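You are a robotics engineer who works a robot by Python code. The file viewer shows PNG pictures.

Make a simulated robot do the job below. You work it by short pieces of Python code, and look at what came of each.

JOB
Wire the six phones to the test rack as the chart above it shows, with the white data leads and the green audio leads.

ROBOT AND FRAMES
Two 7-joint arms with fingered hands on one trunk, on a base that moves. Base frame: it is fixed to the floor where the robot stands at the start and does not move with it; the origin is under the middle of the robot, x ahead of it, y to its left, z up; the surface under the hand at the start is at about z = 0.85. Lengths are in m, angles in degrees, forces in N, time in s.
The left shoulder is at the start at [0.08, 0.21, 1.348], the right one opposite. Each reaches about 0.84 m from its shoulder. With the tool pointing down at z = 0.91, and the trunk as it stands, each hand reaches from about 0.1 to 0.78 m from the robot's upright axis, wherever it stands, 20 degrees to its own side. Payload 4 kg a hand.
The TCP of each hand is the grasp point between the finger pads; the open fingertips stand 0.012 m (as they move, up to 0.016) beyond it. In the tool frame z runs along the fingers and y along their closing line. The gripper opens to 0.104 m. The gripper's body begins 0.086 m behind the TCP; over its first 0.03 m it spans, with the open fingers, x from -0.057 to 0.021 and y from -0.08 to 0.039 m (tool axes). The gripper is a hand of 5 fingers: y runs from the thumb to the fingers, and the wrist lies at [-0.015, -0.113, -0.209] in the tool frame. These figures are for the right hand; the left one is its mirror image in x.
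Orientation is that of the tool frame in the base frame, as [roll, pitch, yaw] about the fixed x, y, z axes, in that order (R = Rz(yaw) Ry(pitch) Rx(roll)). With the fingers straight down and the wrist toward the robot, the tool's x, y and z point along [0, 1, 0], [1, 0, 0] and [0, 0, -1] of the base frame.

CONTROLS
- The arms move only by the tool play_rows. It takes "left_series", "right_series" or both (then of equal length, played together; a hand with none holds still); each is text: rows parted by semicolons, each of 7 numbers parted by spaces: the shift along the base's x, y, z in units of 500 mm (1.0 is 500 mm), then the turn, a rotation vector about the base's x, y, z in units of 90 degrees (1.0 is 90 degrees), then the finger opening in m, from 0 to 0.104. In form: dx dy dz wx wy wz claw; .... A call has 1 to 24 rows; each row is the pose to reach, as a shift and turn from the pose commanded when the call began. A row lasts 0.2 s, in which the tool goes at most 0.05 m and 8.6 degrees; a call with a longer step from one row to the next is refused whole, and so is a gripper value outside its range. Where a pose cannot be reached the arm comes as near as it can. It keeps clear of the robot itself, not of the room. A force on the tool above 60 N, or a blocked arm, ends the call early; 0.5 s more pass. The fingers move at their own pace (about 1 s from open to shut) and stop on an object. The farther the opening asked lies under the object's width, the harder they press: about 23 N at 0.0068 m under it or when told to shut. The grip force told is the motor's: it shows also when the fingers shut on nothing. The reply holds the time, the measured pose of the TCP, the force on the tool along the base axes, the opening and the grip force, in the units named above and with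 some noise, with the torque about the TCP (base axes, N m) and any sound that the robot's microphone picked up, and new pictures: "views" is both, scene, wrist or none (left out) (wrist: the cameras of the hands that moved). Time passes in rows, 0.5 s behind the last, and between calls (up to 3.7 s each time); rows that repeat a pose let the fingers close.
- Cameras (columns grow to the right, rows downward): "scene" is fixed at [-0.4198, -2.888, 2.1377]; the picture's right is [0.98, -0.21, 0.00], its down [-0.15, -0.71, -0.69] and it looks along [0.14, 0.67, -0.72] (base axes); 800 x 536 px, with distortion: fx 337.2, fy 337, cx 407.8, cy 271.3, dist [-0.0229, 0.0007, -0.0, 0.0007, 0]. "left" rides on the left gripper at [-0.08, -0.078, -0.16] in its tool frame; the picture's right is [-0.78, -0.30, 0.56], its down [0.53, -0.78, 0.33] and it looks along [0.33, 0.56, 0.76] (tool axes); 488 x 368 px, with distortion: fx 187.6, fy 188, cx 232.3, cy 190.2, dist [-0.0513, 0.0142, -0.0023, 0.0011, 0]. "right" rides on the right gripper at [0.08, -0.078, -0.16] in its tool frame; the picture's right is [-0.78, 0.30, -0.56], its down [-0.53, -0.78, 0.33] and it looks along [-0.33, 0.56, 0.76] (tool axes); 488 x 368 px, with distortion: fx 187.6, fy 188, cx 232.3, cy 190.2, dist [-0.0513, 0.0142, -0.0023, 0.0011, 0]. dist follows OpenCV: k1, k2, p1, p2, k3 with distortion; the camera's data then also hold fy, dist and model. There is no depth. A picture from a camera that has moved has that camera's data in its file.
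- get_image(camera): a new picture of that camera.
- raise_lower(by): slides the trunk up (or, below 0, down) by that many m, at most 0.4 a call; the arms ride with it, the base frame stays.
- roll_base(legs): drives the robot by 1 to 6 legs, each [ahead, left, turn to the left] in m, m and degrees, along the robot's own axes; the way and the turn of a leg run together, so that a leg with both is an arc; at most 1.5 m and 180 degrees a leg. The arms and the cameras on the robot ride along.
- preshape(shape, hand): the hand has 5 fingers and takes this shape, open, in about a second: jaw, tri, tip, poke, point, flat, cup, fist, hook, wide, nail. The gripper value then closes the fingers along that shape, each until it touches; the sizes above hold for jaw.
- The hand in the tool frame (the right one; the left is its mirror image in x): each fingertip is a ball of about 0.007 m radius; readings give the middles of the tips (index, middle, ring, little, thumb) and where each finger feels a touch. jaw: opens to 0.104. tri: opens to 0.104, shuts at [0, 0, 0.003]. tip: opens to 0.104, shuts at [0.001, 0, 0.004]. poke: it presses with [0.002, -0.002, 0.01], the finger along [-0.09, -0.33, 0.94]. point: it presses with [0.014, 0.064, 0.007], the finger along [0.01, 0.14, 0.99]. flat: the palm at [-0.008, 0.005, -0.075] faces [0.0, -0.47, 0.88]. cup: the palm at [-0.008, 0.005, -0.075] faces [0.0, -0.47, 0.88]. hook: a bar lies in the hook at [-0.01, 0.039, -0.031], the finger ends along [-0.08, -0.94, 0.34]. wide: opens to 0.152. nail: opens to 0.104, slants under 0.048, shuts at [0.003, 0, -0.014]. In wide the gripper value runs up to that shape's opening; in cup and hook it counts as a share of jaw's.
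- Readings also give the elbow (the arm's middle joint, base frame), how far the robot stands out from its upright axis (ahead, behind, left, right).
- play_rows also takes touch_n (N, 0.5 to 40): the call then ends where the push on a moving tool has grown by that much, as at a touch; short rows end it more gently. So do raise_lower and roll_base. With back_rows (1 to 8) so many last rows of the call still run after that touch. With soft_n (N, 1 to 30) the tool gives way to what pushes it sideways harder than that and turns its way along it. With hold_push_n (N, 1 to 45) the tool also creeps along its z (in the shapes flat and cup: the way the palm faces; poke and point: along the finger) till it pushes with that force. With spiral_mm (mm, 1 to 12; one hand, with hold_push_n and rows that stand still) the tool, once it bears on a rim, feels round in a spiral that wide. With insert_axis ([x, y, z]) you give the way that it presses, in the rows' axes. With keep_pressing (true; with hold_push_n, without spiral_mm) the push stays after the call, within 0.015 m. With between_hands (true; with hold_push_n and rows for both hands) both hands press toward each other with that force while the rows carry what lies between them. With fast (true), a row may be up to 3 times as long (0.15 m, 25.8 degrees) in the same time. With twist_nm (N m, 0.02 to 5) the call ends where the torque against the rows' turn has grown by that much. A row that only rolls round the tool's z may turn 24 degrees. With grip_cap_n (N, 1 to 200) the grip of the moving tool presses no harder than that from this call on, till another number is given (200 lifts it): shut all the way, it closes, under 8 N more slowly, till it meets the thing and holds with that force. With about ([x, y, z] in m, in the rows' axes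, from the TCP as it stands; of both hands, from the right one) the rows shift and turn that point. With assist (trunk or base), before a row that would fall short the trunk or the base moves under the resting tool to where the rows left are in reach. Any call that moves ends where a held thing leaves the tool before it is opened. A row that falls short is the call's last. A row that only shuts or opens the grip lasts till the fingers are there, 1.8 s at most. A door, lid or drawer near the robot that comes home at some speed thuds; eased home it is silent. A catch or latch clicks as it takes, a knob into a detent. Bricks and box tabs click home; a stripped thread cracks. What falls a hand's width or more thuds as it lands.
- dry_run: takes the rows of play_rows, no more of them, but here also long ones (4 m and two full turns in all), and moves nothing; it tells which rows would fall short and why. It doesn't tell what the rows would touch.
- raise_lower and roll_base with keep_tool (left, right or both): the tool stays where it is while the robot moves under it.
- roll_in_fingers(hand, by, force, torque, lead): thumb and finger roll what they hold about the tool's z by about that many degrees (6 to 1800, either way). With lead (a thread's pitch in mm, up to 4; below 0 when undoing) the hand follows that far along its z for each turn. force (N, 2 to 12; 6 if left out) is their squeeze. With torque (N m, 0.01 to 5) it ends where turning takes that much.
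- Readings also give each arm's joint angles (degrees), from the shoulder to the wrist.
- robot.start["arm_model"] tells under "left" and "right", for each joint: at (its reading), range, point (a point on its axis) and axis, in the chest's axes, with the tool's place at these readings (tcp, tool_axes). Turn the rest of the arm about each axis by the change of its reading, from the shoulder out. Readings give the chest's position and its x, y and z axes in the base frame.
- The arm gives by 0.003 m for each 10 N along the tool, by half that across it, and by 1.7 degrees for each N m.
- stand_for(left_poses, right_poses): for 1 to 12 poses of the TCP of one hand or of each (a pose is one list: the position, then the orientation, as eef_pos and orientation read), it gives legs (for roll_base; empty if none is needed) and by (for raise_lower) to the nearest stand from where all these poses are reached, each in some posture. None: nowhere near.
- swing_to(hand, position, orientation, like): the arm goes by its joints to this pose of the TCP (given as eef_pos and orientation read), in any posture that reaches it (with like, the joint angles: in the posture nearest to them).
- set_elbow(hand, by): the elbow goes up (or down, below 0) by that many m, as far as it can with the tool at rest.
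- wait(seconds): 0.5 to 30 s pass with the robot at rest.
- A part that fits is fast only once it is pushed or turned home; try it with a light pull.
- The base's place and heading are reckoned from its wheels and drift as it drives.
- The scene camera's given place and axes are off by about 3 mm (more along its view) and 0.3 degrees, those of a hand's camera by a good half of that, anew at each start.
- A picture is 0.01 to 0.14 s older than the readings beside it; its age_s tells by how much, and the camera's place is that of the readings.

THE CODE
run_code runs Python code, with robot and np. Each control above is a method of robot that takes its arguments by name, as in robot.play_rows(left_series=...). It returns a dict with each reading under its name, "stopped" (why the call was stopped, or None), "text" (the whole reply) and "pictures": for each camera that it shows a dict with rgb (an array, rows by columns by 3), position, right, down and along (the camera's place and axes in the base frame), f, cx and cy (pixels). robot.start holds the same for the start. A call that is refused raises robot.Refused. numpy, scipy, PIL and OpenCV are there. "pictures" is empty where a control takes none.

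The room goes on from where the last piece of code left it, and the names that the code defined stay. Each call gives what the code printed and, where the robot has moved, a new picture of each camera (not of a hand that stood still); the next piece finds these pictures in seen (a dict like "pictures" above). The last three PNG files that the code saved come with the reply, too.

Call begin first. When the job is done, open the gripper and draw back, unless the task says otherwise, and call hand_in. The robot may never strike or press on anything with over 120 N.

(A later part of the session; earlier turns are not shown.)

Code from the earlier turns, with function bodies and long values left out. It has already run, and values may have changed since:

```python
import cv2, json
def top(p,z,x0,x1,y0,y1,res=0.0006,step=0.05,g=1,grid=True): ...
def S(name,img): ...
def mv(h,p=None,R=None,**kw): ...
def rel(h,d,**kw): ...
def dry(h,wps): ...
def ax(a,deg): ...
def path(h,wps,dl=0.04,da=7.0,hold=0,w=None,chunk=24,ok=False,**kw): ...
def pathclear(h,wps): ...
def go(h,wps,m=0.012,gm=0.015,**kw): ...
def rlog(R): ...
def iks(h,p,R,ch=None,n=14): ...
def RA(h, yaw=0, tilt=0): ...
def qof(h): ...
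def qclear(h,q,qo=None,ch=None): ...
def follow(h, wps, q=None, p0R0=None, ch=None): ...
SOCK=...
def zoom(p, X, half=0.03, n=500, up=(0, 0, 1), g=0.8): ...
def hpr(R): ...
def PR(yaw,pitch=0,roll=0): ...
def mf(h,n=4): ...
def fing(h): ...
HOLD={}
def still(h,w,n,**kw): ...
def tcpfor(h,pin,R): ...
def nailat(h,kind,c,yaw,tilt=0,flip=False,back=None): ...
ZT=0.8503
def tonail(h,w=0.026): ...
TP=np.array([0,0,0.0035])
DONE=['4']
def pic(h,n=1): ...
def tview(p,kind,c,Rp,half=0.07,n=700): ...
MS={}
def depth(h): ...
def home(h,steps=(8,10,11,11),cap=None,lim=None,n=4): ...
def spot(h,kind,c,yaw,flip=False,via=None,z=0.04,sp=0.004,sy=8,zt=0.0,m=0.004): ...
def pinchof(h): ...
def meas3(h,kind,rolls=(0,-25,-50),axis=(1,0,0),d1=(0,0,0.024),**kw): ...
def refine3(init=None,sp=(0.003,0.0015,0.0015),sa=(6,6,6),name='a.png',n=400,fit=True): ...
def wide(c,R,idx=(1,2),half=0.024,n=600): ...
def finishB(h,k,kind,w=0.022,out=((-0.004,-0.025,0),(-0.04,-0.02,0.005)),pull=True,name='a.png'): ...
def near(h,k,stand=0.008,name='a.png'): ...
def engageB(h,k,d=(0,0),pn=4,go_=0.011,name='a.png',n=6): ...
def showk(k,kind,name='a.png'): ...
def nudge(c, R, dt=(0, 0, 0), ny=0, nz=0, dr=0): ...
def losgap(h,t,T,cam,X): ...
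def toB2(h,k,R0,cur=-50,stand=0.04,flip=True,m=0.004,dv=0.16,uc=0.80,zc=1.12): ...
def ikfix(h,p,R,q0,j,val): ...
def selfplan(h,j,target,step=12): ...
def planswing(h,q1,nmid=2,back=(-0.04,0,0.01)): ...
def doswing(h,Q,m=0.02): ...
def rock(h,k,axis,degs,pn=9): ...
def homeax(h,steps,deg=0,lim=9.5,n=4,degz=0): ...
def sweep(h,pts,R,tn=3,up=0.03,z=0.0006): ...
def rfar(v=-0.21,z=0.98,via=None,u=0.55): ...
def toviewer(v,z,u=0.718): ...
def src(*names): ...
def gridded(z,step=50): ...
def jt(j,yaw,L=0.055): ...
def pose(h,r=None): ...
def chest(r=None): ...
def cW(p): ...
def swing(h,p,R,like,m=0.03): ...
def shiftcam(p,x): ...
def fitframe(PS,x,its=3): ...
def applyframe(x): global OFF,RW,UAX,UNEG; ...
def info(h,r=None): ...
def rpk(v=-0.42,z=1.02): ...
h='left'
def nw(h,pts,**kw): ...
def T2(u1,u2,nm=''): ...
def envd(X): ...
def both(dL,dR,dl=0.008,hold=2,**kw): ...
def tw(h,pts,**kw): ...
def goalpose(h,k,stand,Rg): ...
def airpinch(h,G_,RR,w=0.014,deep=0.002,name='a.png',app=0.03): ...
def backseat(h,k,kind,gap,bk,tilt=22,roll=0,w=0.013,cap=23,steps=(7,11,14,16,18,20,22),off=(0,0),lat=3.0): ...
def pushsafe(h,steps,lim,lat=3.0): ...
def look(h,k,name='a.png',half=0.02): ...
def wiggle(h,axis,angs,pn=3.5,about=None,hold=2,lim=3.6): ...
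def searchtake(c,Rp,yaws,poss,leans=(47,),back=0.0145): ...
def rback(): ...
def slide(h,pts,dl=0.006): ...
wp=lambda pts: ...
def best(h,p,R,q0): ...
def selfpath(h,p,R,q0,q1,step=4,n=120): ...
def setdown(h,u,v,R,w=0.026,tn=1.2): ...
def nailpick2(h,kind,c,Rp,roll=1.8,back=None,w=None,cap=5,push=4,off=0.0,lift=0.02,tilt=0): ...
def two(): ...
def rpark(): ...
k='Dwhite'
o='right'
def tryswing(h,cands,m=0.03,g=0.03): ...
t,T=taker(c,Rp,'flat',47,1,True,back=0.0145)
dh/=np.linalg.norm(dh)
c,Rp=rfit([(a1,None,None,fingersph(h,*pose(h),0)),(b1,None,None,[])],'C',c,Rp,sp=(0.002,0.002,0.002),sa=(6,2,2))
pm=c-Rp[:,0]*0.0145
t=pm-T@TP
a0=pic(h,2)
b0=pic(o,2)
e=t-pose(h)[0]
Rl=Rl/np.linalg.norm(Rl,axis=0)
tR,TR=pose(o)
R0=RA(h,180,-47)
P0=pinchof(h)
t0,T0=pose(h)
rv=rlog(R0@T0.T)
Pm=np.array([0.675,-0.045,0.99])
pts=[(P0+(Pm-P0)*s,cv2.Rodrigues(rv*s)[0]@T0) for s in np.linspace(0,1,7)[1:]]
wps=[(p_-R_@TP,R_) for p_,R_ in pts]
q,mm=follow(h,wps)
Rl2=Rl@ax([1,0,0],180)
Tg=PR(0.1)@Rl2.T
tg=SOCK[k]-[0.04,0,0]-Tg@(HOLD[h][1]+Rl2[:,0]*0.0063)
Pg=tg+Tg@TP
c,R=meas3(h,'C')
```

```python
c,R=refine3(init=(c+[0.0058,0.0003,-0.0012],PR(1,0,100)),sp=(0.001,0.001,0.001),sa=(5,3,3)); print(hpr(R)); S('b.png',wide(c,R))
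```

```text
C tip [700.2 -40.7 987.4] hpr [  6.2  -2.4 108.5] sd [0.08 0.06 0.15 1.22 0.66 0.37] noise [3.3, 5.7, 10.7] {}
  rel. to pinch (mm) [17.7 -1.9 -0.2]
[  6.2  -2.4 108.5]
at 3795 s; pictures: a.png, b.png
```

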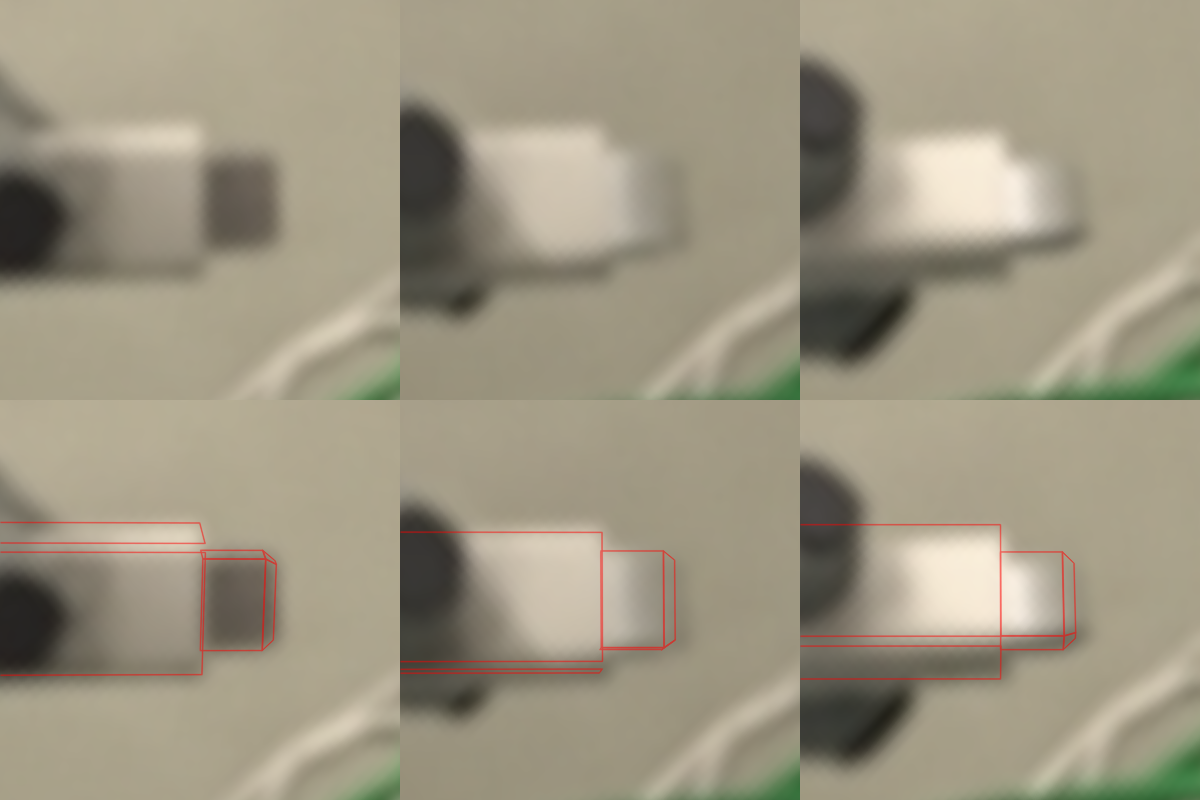

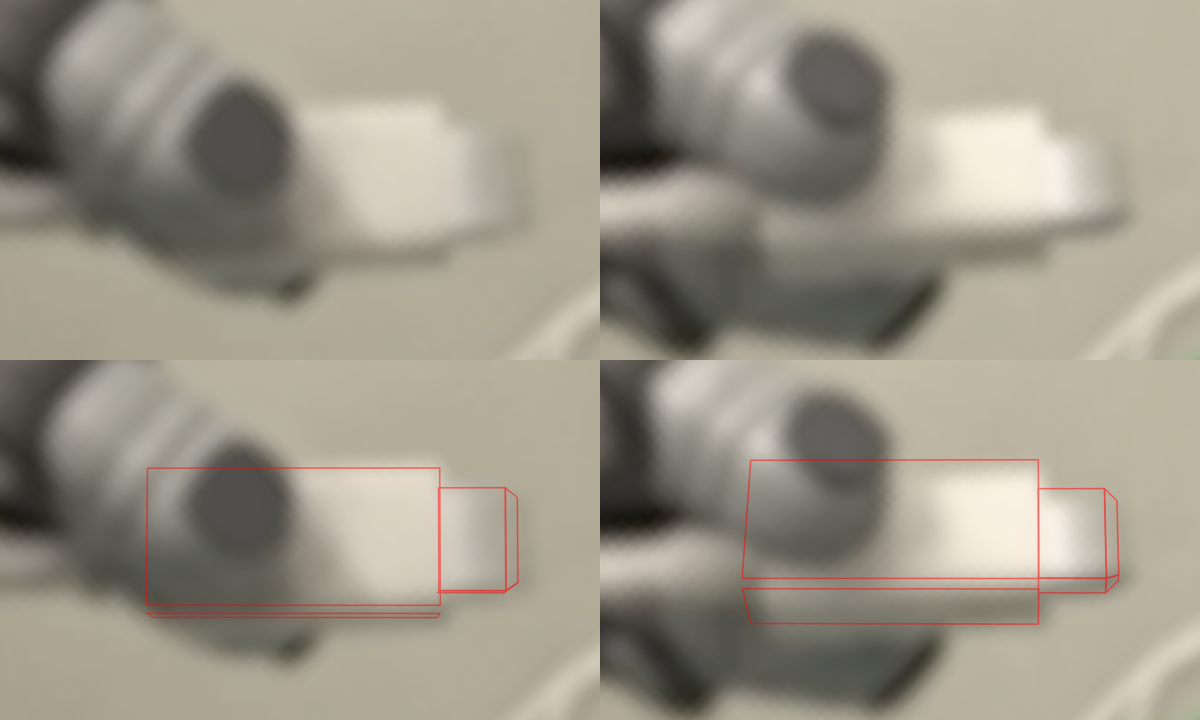

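```python
tip=c+R[:,0]*0.004; R2=PR(3,-0.4,106); c2=tip-R2[:,0]*0.004+[0.0003,0,0.0001]; refine3(init=(c2,R2),fit=False,name='b.png',n=360)
toB2(h,k,R0); near(h,k)
```

```text
rel. to pinch (mm) [17.8 -2.8 -1.2]
left p [ 0.7021 -0.0617  0.9612] x [ 0.68 -0.71  0.17] z [ 0.73  0.64 -0.23] F [-0.6  0.7  0.6] w 0.0 g 15.4 
   q [29.3, 18.4, -48.5, 102.2, -18.1, -88.7, -115.4] elb [ 0.319 -0.061  0.98 ] stop None
  w 0.0 g 15.4 idx [-1.7  5.4  4.3] th [ -1.6 -10.7   2.3] touch [[-0.0008, 0.0015, 0.0039], None, None, None, [-0.0013, -0.0062, 0.0025]]
arms (np.float64(0.05437168973404076), np.float64(0.030805778757482548))
locate left 5 0 shift [0.8  0.74 0.43] rot [-0.01 -0.14 -0.02] med 0.3
locate left 6 0 shift [0.53 0.08 1.27] rot [ 0.09 -0.01 -0.02] med 0.66
tip [-7.9 -0.8 -0.2] [ 0.1  0.  -0. ] F [-0.   -0.01  0.08]
locate right 5 31 shift [0.34 0.9  0.26] rot [-0.03  0.02 -0.03] med 0.28
at 3814 s; pictures: scene, right, left, b.png, a.png
```

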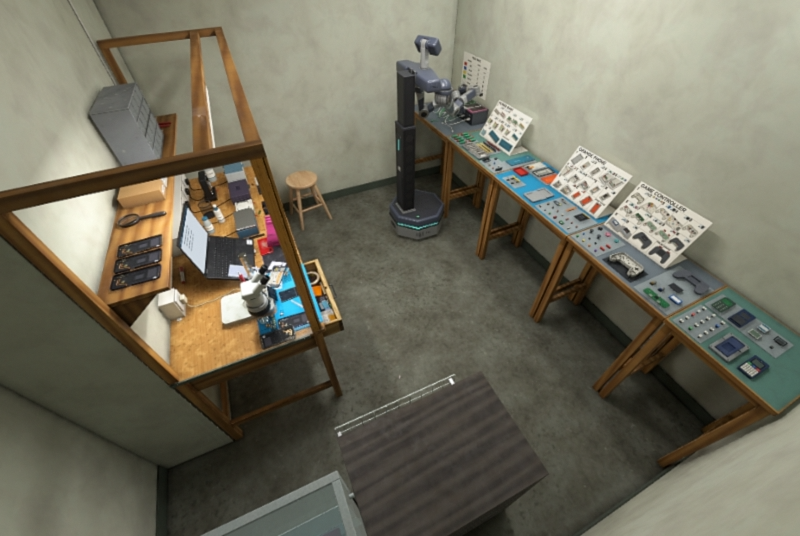

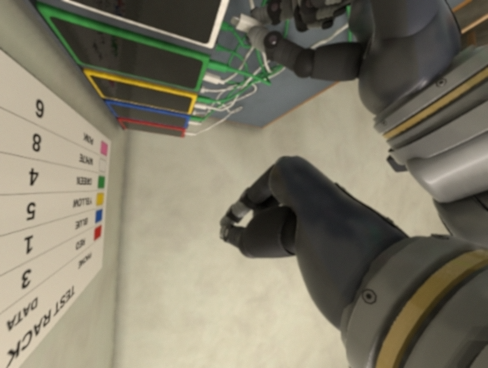

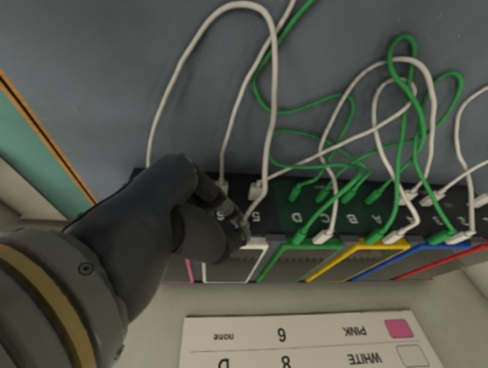

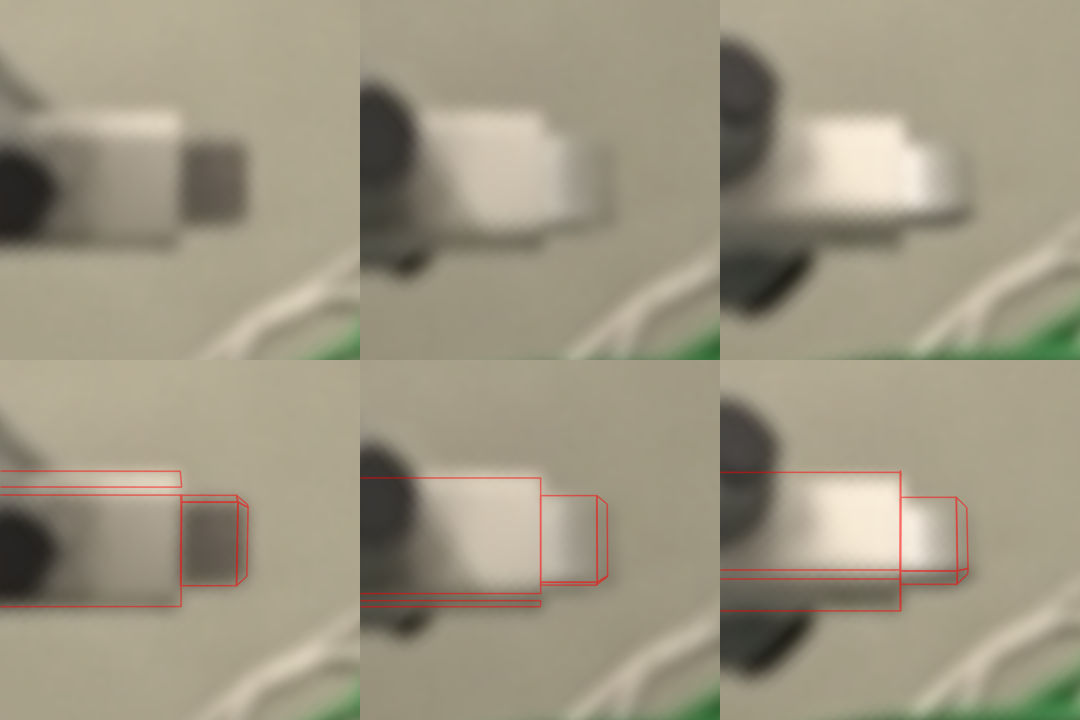

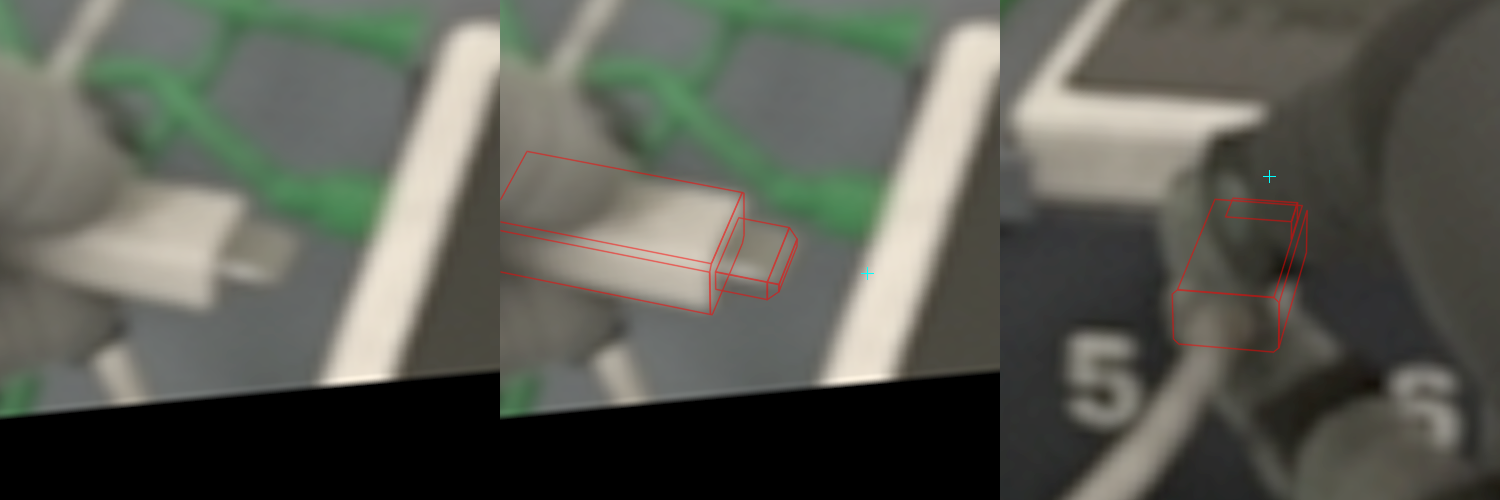

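```python
D=engageB(h,k,d=(MS['err'][1]*0.7,0.0002))
```

```text
before [-5.7 -0.2 -0.1]
STOPPED stopped in row 11 (left hand): the force on the tool changed by as much as was asked; the commanded pose now lies on the row's line, as far along as the tool got
touch [1.2 0.1 0.3] {}
push [ 1.8 -0.4  0.5] [-3.3  0.  -0.6] {}
  w 0.0001 g 14.6 idx [-1.7  5.4  4.3] th [ -1.6 -11.3   3.2] touch [[-0.002, 0.0009, 0.004], None, None, None, [-0.0008, -0.0062, 0.0034]]
at 3819 s; pictures: scene, left, a.png
```

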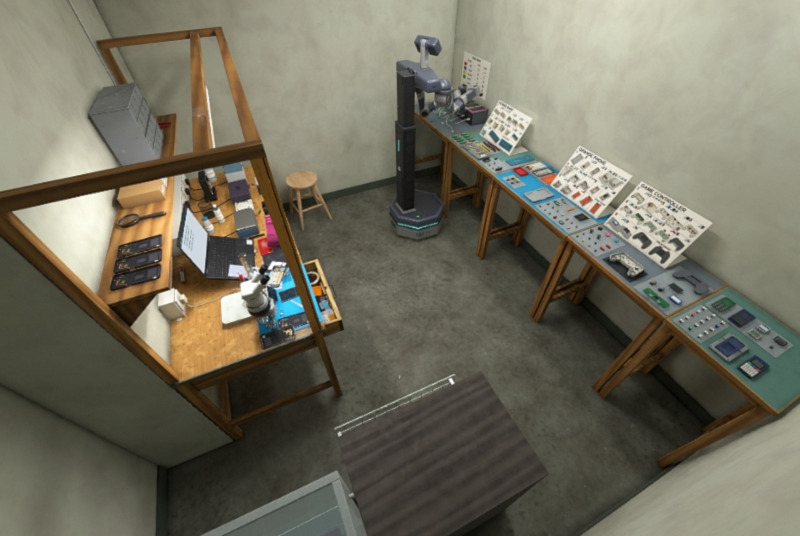

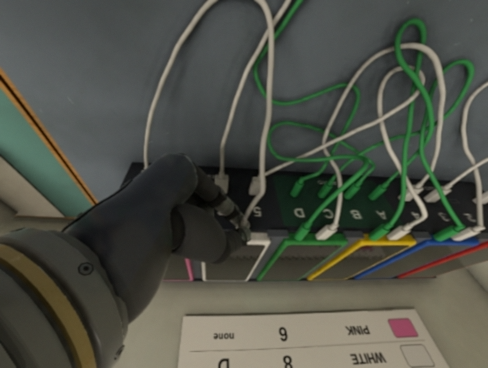

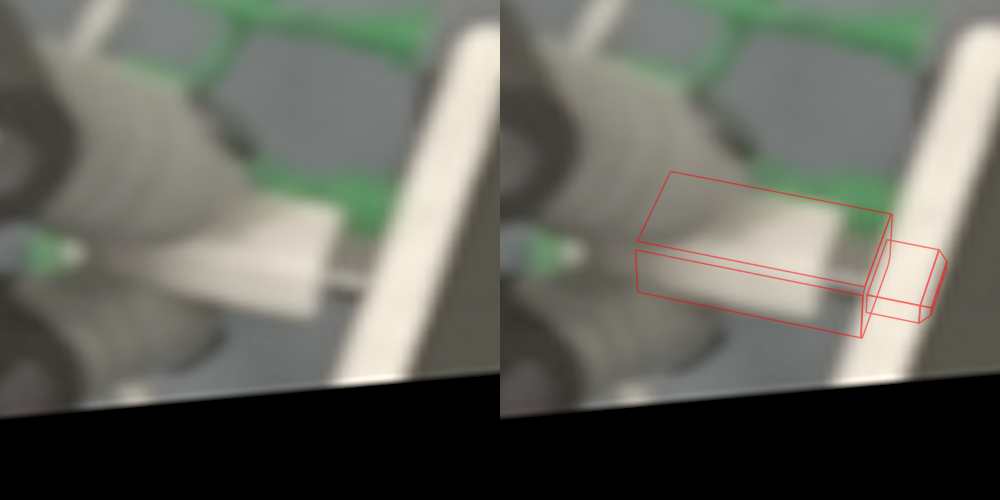

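```python
ok=home(h,steps=(6,8,10,12,14),cap=23,lim=9); print(ok); showk(k,'C')
```

```text
w 0.0 g 22.8 idx [-2.3  4.   4.1] th [ -1.6 -11.3   3.2] touch [[-0.0013, 0.001, 0.0042], None, None, None, [-0.0003, -0.0058, 0.0027]]
6 None [ 2.1 -0.2  0.1] [-4.5 -0.2  0.1] {}
8 None [ 2.7 -0.3  0. ] [-6.6 -0.5 -0.3] {}
10 None [ 3.1 -0.4 -0.3] [-8.9 -0.4  0.2] {}
12 None [ 3.5 -0.6 -0.6] [-10.7  -0.4   0.7] {}
14 None [ 4.  -0.5 -1. ] [-12.6  -0.9   0.4] {}
  w 0.0 g 22.7 idx [-1.4  5.3  4.2] th [ -0.8 -10.3   2.4] touch [[-0.0013, 0.0012, 0.0041], None, None, None, [-0.0009, -0.0064, 0.0028]]
False
at 3824 s; pictures: scene, a.png
```

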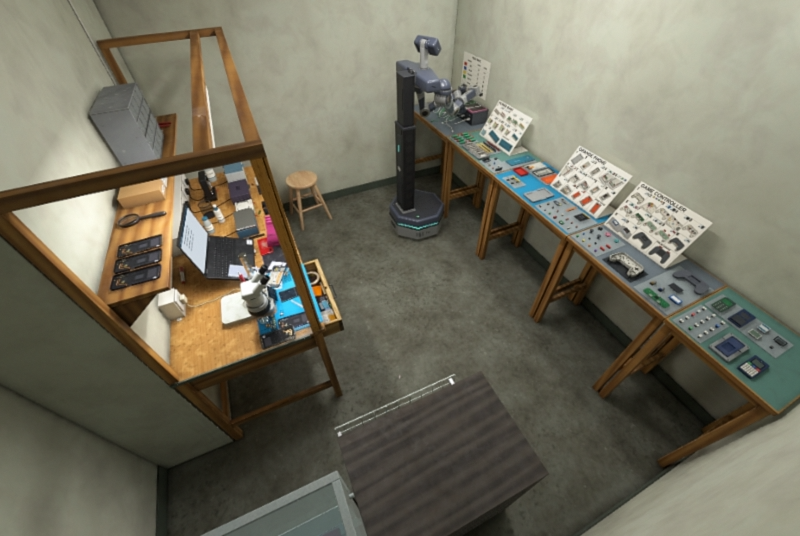

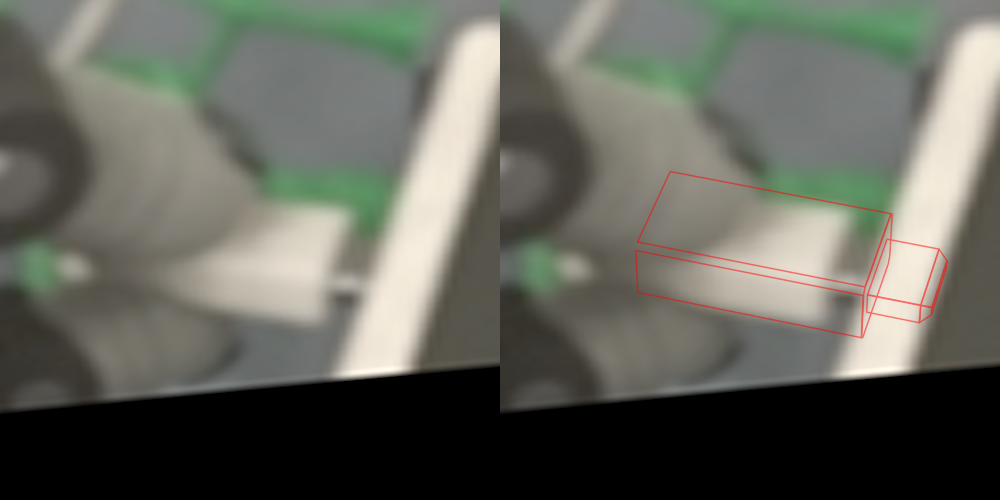

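```python
rel(h,[0,0.0008,0.0011],hold=2); print(mf(h,3),depth(h).round(1))
ok=home(h,steps=(14,15.5,17),lim=9); print(ok); showk(k,'C')
```

```text
[-14.23  -1.99  -0.79] [ 3.9 -0.2 -0.6]
14 None [ 4.1  0.1 -0.7] [-14.   -1.3  -0.3] {}
15.5 None [ 4.4  0.1 -0.5] [-14.7  -1.1  -0.6] {}
17 None [ 4.4  0.1 -0.3] [-16.4  -1.5  -0.4] {}
  w 0.0 g 22.9 idx [-1.4  5.3  4.2] th [ -1.2 -10.1   2. ] touch [[0.0, 0.002, 0.0047], None, None, None, [-0.0007, -0.0048, 0.003]]
False
at 3829 s; pictures: scene, a.png
```

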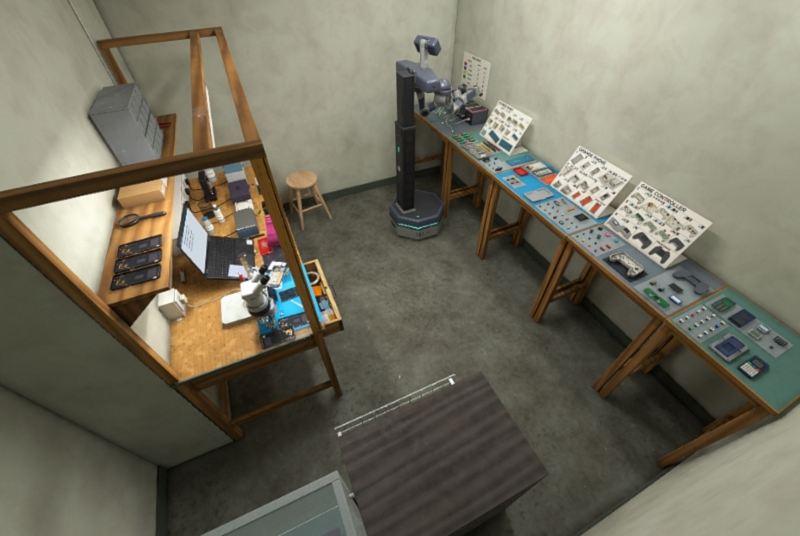

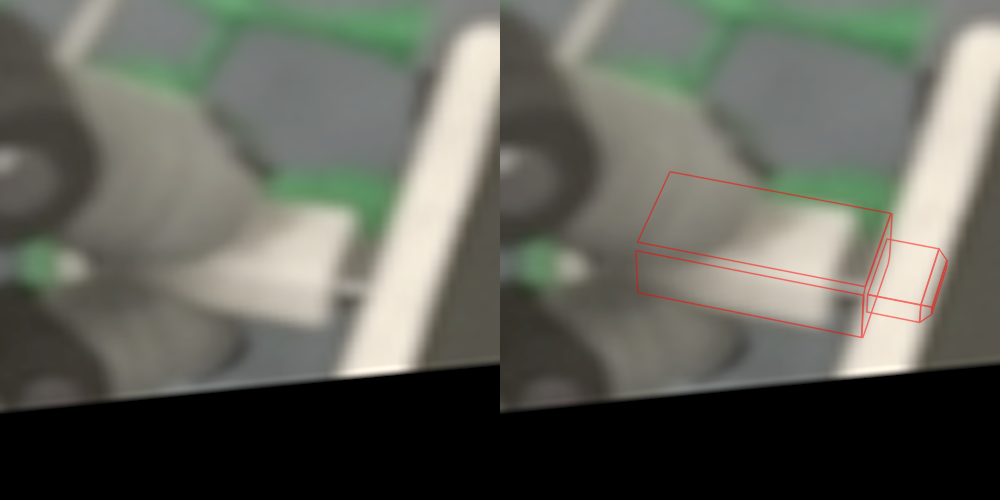

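```python
rel(h,[-0.0015,0.0003,0],hold=2); print(mf(h,3),depth(h).round(1))
ok=homeax(h,(14,16,17.5,18.5),deg=8,lim=9,n=5); print(ok); showk(k,'C')
```

```text
[-13.55  -0.97  -0.75] [ 4.4 -0.1 -0.4]
14 None [ 4.4 -0.1 -0.3] [-13.8  -1.3  -0.9] {}
16 None [ 4.6  0.1 -0.3] [-15.2  -1.8  -1. ] {}
17.5 None [ 4.9  0.  -0.3] [-16.8  -1.6  -0.6] {}
18.5 None [ 5.3  0.1 -0.5] [-18.   -1.8  -0.4] {}
  w 0.0 g 22.9 idx [-1.4  5.3  4.2] th [ -1.2 -10.1   2. ] touch [[-0.0009, 0.0022, 0.0033], None, None, None, [-0.0013, -0.0047, 0.0025]]
False
at 3835 s; pictures: scene, a.png
```

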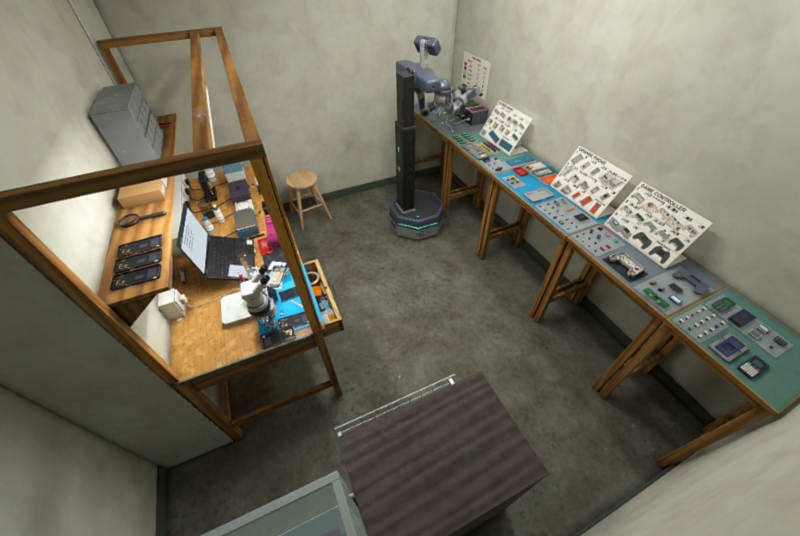

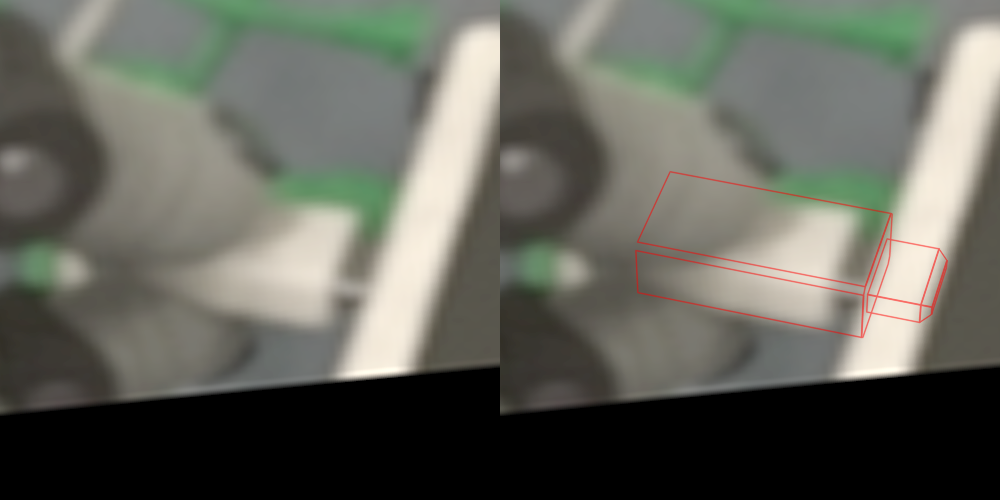

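```python
rel(h,[-0.0035,0,0],dl=0.001,hold=2); print(mf(h,3),depth(h).round(1))
ok,cur=rock(h,k,[0,0,1],(-3,-5),pn=12); print(ok,cur)
if not ok: ok=homeax(h,(14,16,17.5),deg=4,lim=10,n=4)
print(ok); showk(k,'C')
```

```text
[-11.23  -1.93  -1.23] [4.4 0.4 0. ]
[0, 0, 1] -3 [4.2 0.  0.4] [-10.8  -1.9  -0.8] [0.08 0.   0.04] {}
[0, 0, 1] -5 [ 4.6 -0.3  0.3] [-11.9  -2.5  -0.1] [0.04 0.02 0.06] {}
False -5
14 None [4.9 0.2 0.2] [-12.4  -1.9  -0.6] {}
16 None [ 5.3  0.5 -0.1] [-14.8  -1.9  -0.1] {}
17.5 None [ 5.5  0.4 -0.2] [-16.5  -1.4  -0.7] {}
  w 0.0 g 23.4 idx [-1.4  5.3  4.2] th [ -1.5 -10.5   2.6] touch [[-0.0004, 0.0017, 0.0041], None, None, None, [-0.0011, -0.004, 0.0037]]
False
at 3844 s; pictures: scene, left, a.png
```

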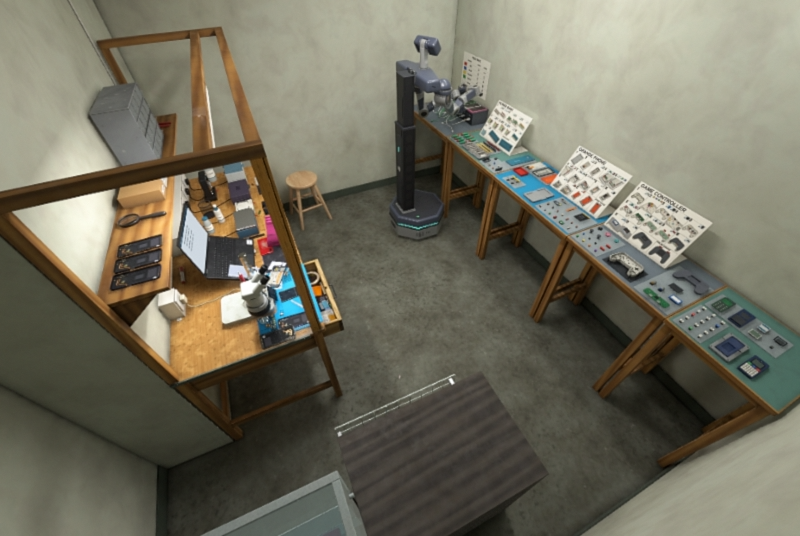

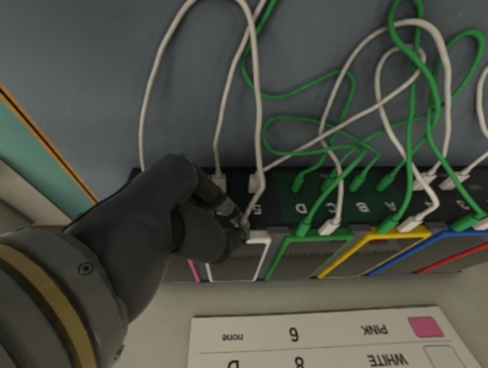

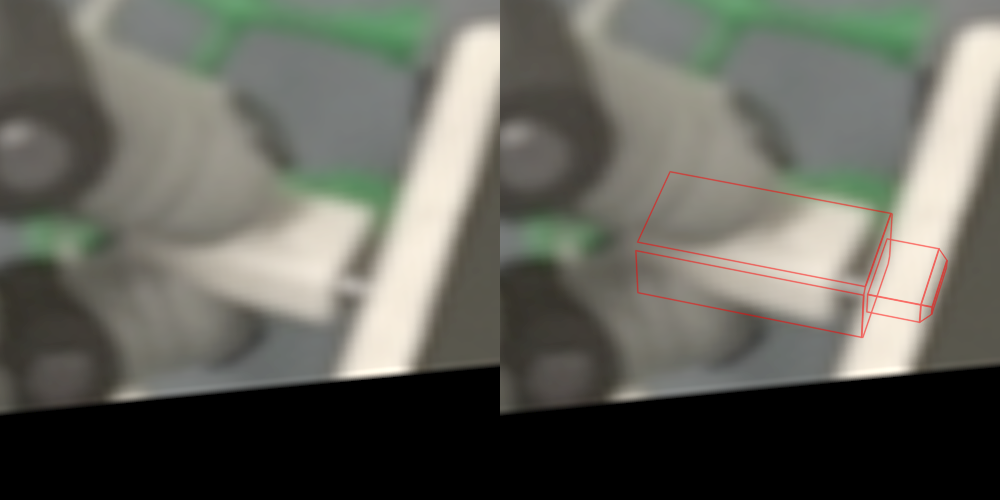

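```python
ok,cur=rock(h,k,[0,0,1],(1.5,3),pn=16.5); print(ok,cur)
if not ok: ok=homeax(h,(17.5,18.5),deg=5,lim=10,n=4)
print(ok); showk(k,'C')
```

```text
[0, 0, 1] 1.5 [ 6.1  0.7 -0. ] [-16.7  -1.1  -0.8] [ 0.04 -0.01  0.07] {}
[0, 0, 1] 3 [8.8 0.2 0. ] [-14.5  -0.5  -0.2] [0.03 0.   0.06] {'heard': 'snap'}
True 3
True
at 3847 s; pictures: scene, left, a.png
```

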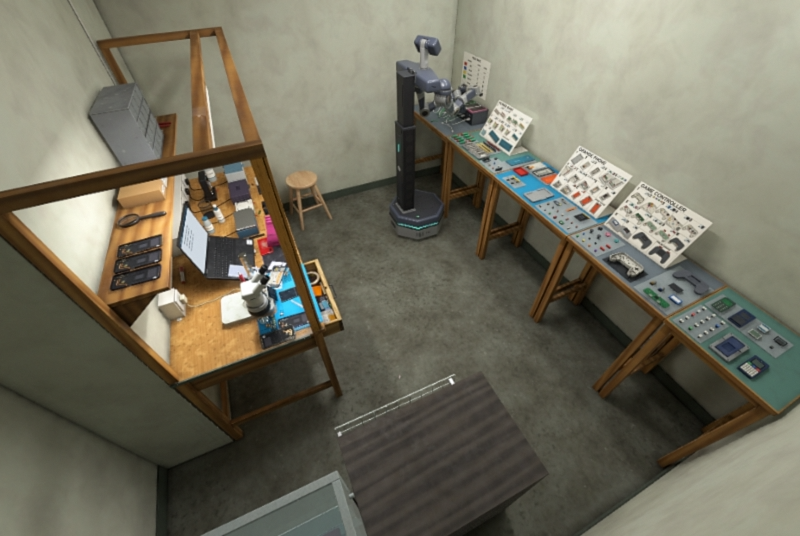

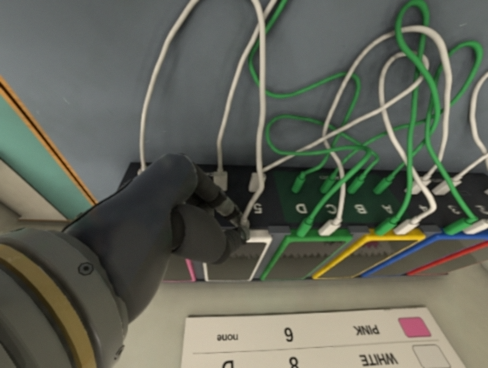

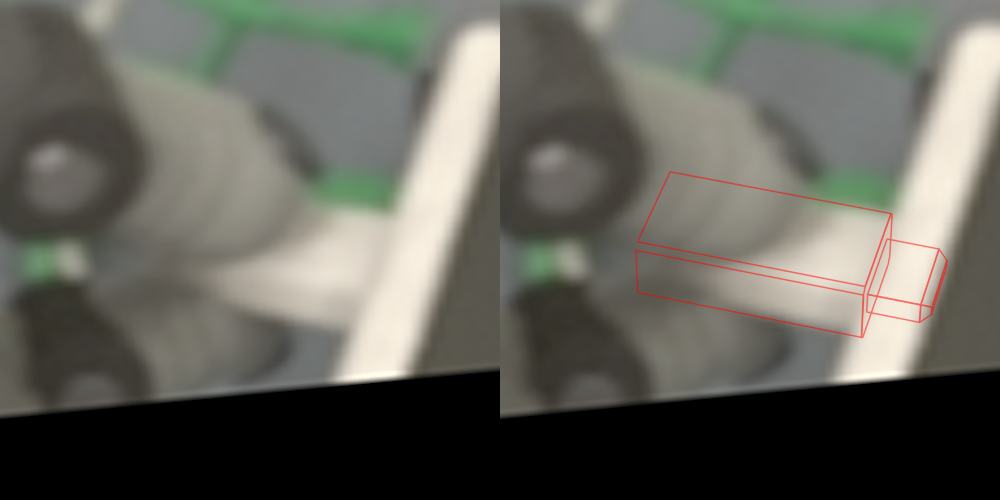

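```python
rel(h,[-0.002,0,0],dl=0.001,hold=1); finishB(h,k,'C'); DONE.append(k); print(DONE); info(h)
rback(); rel(h,[-0.06,0,0.06],dl=0.02); info(h)
k='Awhite'
for wps in ([(np.array([0.60,-0.02,1.04]),RA(h,-10,45)),(np.array([0.54,0.06,1.0]),RA(h,-90,0))],):
    print(np.degrees(np.linalg.norm(rlog(wps[0][1]@pose(h)[1].T))),follow(h,wps[:1]),follow(h,wps),dry(h,wps)[:40],pathclear(h,wps))
```

```text
pull [-3.4  0.5  1. ] [ 0.2 -1.6 -1. ] {}
{}
  w 0.0215 g 0.0 idx [ 0.3 18.3  3.4] th [  0.1 -19.1   3.4] touch None
['4', '3', '1', 'Dblue', 'Dred', 'A', 'B', 'C', 'Ablue', 'Dyellow', 'Ayellow', 'D', 'Dgreen', '6', '5', 'Agreen', '8', 'Dwhite']
left p [ 0.7013 -0.1056  0.9669] x [ 0.65 -0.74  0.16] z [ 0.75  0.62 -0.23] F [-0.1  0.   0.3] w 0.0215 g 0.0 
   q [23.7, 21.7, -51.6, 101.5, -17.8, -93.1, -110.0] elb [ 0.343 -0.06   0.987] stop None
right p [ 0.5481 -0.4415  1.0803] x [-0.15  0.81  0.57] z [-0.1   0.56 -0.82] F [ 0.3 -0.7  0.1] w 0.0 g 8.6 
   q [51.0, 22.1, -40.2, 130.6, 54.7, -101.7, 27.1] elb [ 0.302 -0.619  0.985] stop None
left p [ 0.6414 -0.1056  1.0284] x [ 0.66 -0.74  0.16] z [ 0.75  0.62 -0.22] F [ 0.8 -0.2  0.6] w 0.0215 g 0.1 
   q [23.7, 20.2, -52.4, 118.0, -20.1, -108.0, -114.7] elb [ 0.333 -0.063  0.989] stop None
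131.60468660016497 (array([  62.2839,   99.2577, -127.0958,  134.9355,   19.3443,  -88.2963, -172.    ]), np.float64(0.0)) (None, -1) left hand would fall short: row 7, 8, 9  ((np.float64(0.124), np.int64(0), 'rack'), np.float64(0.192))
at 3865 s; pictures: scene, right, left, a.png
```

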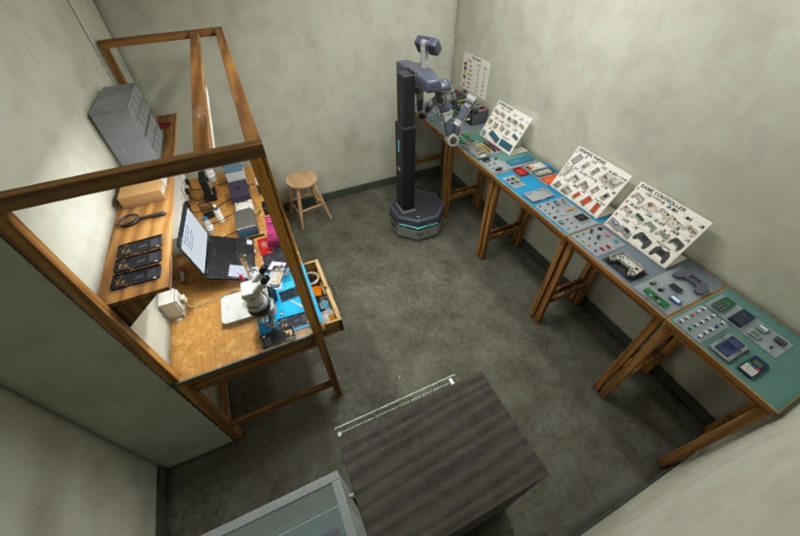

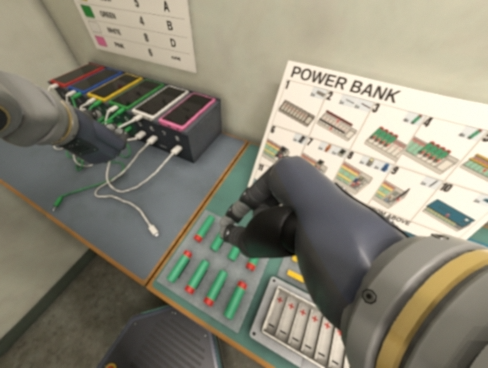

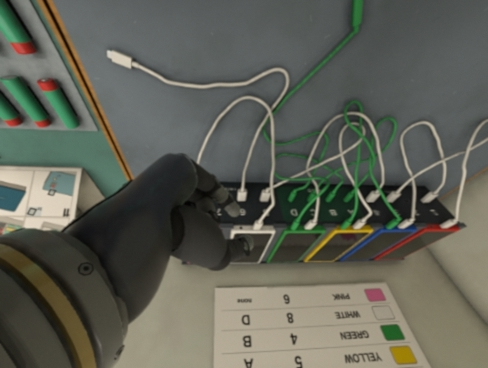

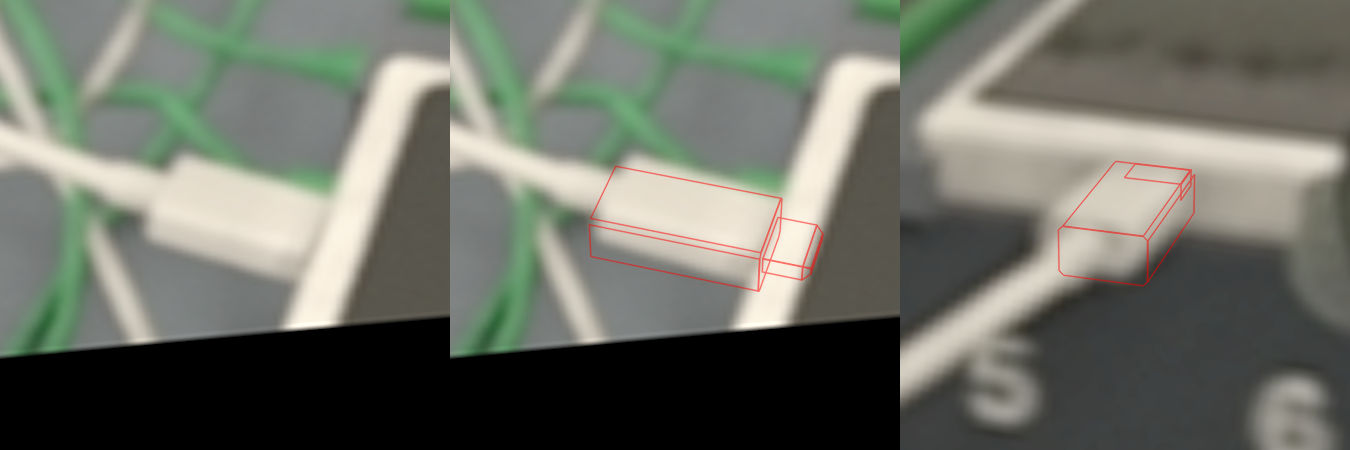

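```python
a=pic(h,2); S('b.png',top(a,ZT+0.005,0.44,0.78,-0.32,0.15,0.0005,0.02,g=0.8,grid=False))
cG=np.array([0.483,0.018,ZT+0.0046]); t,R=nailat(h,'J',cG,-157,back=0.0165)
route=[(tcpfor(h,p_,R_),R_) for p_,R_ in [([0.51,0.02,0.905],RA(h,-130,0)),([0.53,-0.02,0.95],RA(h,-80,0)),([0.58,-0.06,0.985],RA(h,-35,2)),([0.692,-0.09,0.985],RA(h,0,5))]]
for mg,q,e in iks(h,t,R,n=30):
    q2,mm=follow(h,route,q=q,p0R0=(t,R)); print(round(mg),q.round(0),e.round(2),'->',None if q2 is None else (q2.round(0),round(mm)))
```

```text
24 [-72. -42.  86.  90.  79. -83. -85.] [0.18 0.07 1.05] -> (array([-42.,  44.,  48.,  84., -70., -98.,  71.]), 15)
21 [  6.  76. 124.  90. 112.  94.   8.] [ 0.55 -0.11  1.21] -> None
11 [  96.   75. -122.   90.  -63.   50.   90.] [0.21 0.17 1.2 ] -> (array([  26.,   96., -117.,   84.,   75.,  -93.,  151.]), 0)
8 [  99.   20.  -63.   90.   56. -104.  -94.] [ 0.22 -0.03  0.99] -> None
8 [  99.   68. -116.   90.  108.  -56.  -87.] [0.19 0.16 1.17] -> (array([  32.,   71.,  -89.,   84.,   44., -115.,  138.]), 0)
5 [  84.   14.  -41.   90.   47. -110.  -98.] [ 0.25 -0.05  0.98] -> (array([ -16.,   35.,    6.,   84.,  -45., -114.,   82.]), 0)
5 [  82.   14.  -38.   90. -134.  110.   81.] [ 0.25 -0.06  0.98] -> None
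2 [  67.   12.  -20.   90.   41. -113. -102.] [ 0.27 -0.07  0.97] -> (array([ -16.,   35.,    6.,   84.,  -45., -114.,   82.]), 0)
at 3865 s; pictures: b.png
```

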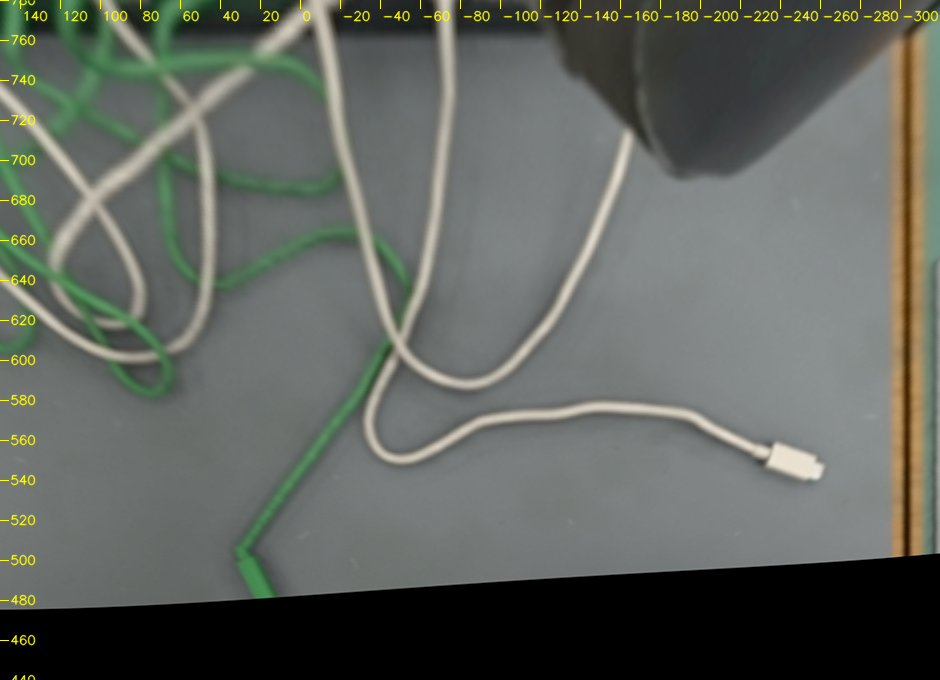

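```python
pe,Re=np.array([0.54,0.03,1.0]),RA(h,-150,0); q1,e,el=best(h,pe,Re,[-72,-42,86,90,79,-83,-85]); print(q1.round(0),e,el.round(2))
Q=planswing(h,q1,nmid=2,back=(-0.01,0,0.02))
```

```text
[-85. -55. 108. 100.  90. -93. -59.] 3.6343163675782434e-06 [0.22 0.12 1.09]
[  31.    9.  -38.  133.   -9. -104. -111.] (array([0.114, 0.189]), array([ 0.59, -0.11,  1.03]), array([ 0.64, -0.06,  1.04])) turn 26
[ -84.    5.  135.  140.   39. -105. -113.] (array([0.143, 0.269]), array([ 0.52, -0.06,  1.03]), array([ 0.59, -0.  ,  1.04])) turn 70
[-85. -55. 108. 100.  90. -93. -59.] (array([0.135, 0.311]), array([ 0.52, -0.01,  1.  ]), array([0.56, 0.03, 1.03])) turn 101
at 3865 s; pictures: none, as the robot has not moved
```

```python
q1=np.array([-76,-48,95,100,84,-92,-66.])
for cands in ([[10,8,-15,128,-5,-102,-110]],[[-45,0,75,130,25,-102,-108],[-40,-5,60,125,25,-100,-105]],[[-70,-25,95,115,58,-100,-88]],[q1]):
    assert tryswing(h,cands,m=0.05,g=0.05)
info(h); tonail(h,0.020)
p,c,Rp=spot(h,'J',cG,-157,sp=0.004,sy=6); info(h); print(c,hpr(Rp),qclear(h,qof(h)))
S('a.png',tview(p,'J',c,Rp,half=0.06))
```

```text
[  10.    8.  -15.  128.   -5. -102. -110.] (array([0.114, 0.189]), array([ 0.6 , -0.11,  1.01]), array([ 0.64, -0.08,  1.03]))
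[  13.    8.  -19.  129.   -5. -103. -109.]
[ -45.    0.   75.  130.   25. -102. -108.] (array([0.103, 0.257]), array([ 0.55, -0.08,  0.97]), array([ 0.6 , -0.02,  1.01]))
[ -31.   -1.   61.  130.   25. -101. -107.]
[ -70.  -25.   95.  115.   58. -100.  -88.] (array([0.052, 0.324]), array([ 0.51, -0.04,  0.92]), array([ 0.55, -0.02,  0.97]))
[ -70.  -25.   96.  116.   58. -101.  -87.]
[-76. -48.  95. 100.  84. -92. -66.] (array([0.053, 0.354]), array([ 0.5 , -0.03,  0.92]), array([0.51, 0.02, 0.93]))
[-76. -48.  94. 101.  84. -92. -66.]
left p [0.4973 0.015  0.9263] x [ 0.88  0.46 -0.09] z [-0.09 -0.02 -1.  ] F [ 0.3 -0.4  0.1] w 0.0215 g 0.0 
   q [-75.5, -48.4, 94.4, 100.6, 84.4, -91.6, -65.7] elb [0.185 0.102 1.07 ] stop None
J front [479.8  16.6 855. ] ypr [-152.6    0.1   -0.2] n [54] rms [0.14] sd [0.3 0.3 0.6 1.4 1.4 1. ] 
left p [0.5187 0.0329 0.8833] x [0.92 0.39 0.  ] z [-0.    0.01 -1.  ] F [-1.3 -1.2 -0.7] w 0.0195 g 0.1 
   q [-77.2, -45.9, 92.7, 92.2, 82.0, -86.4, -79.6] elb [0.191 0.09  1.062] stop None
[0.4798 0.0166 0.855 ] [-152.6    0.1   -0.2] (np.float64(0.04054113971389318), np.float64(0.3775825559305451))
at 3880 s; pictures: scene, left, a.png
```

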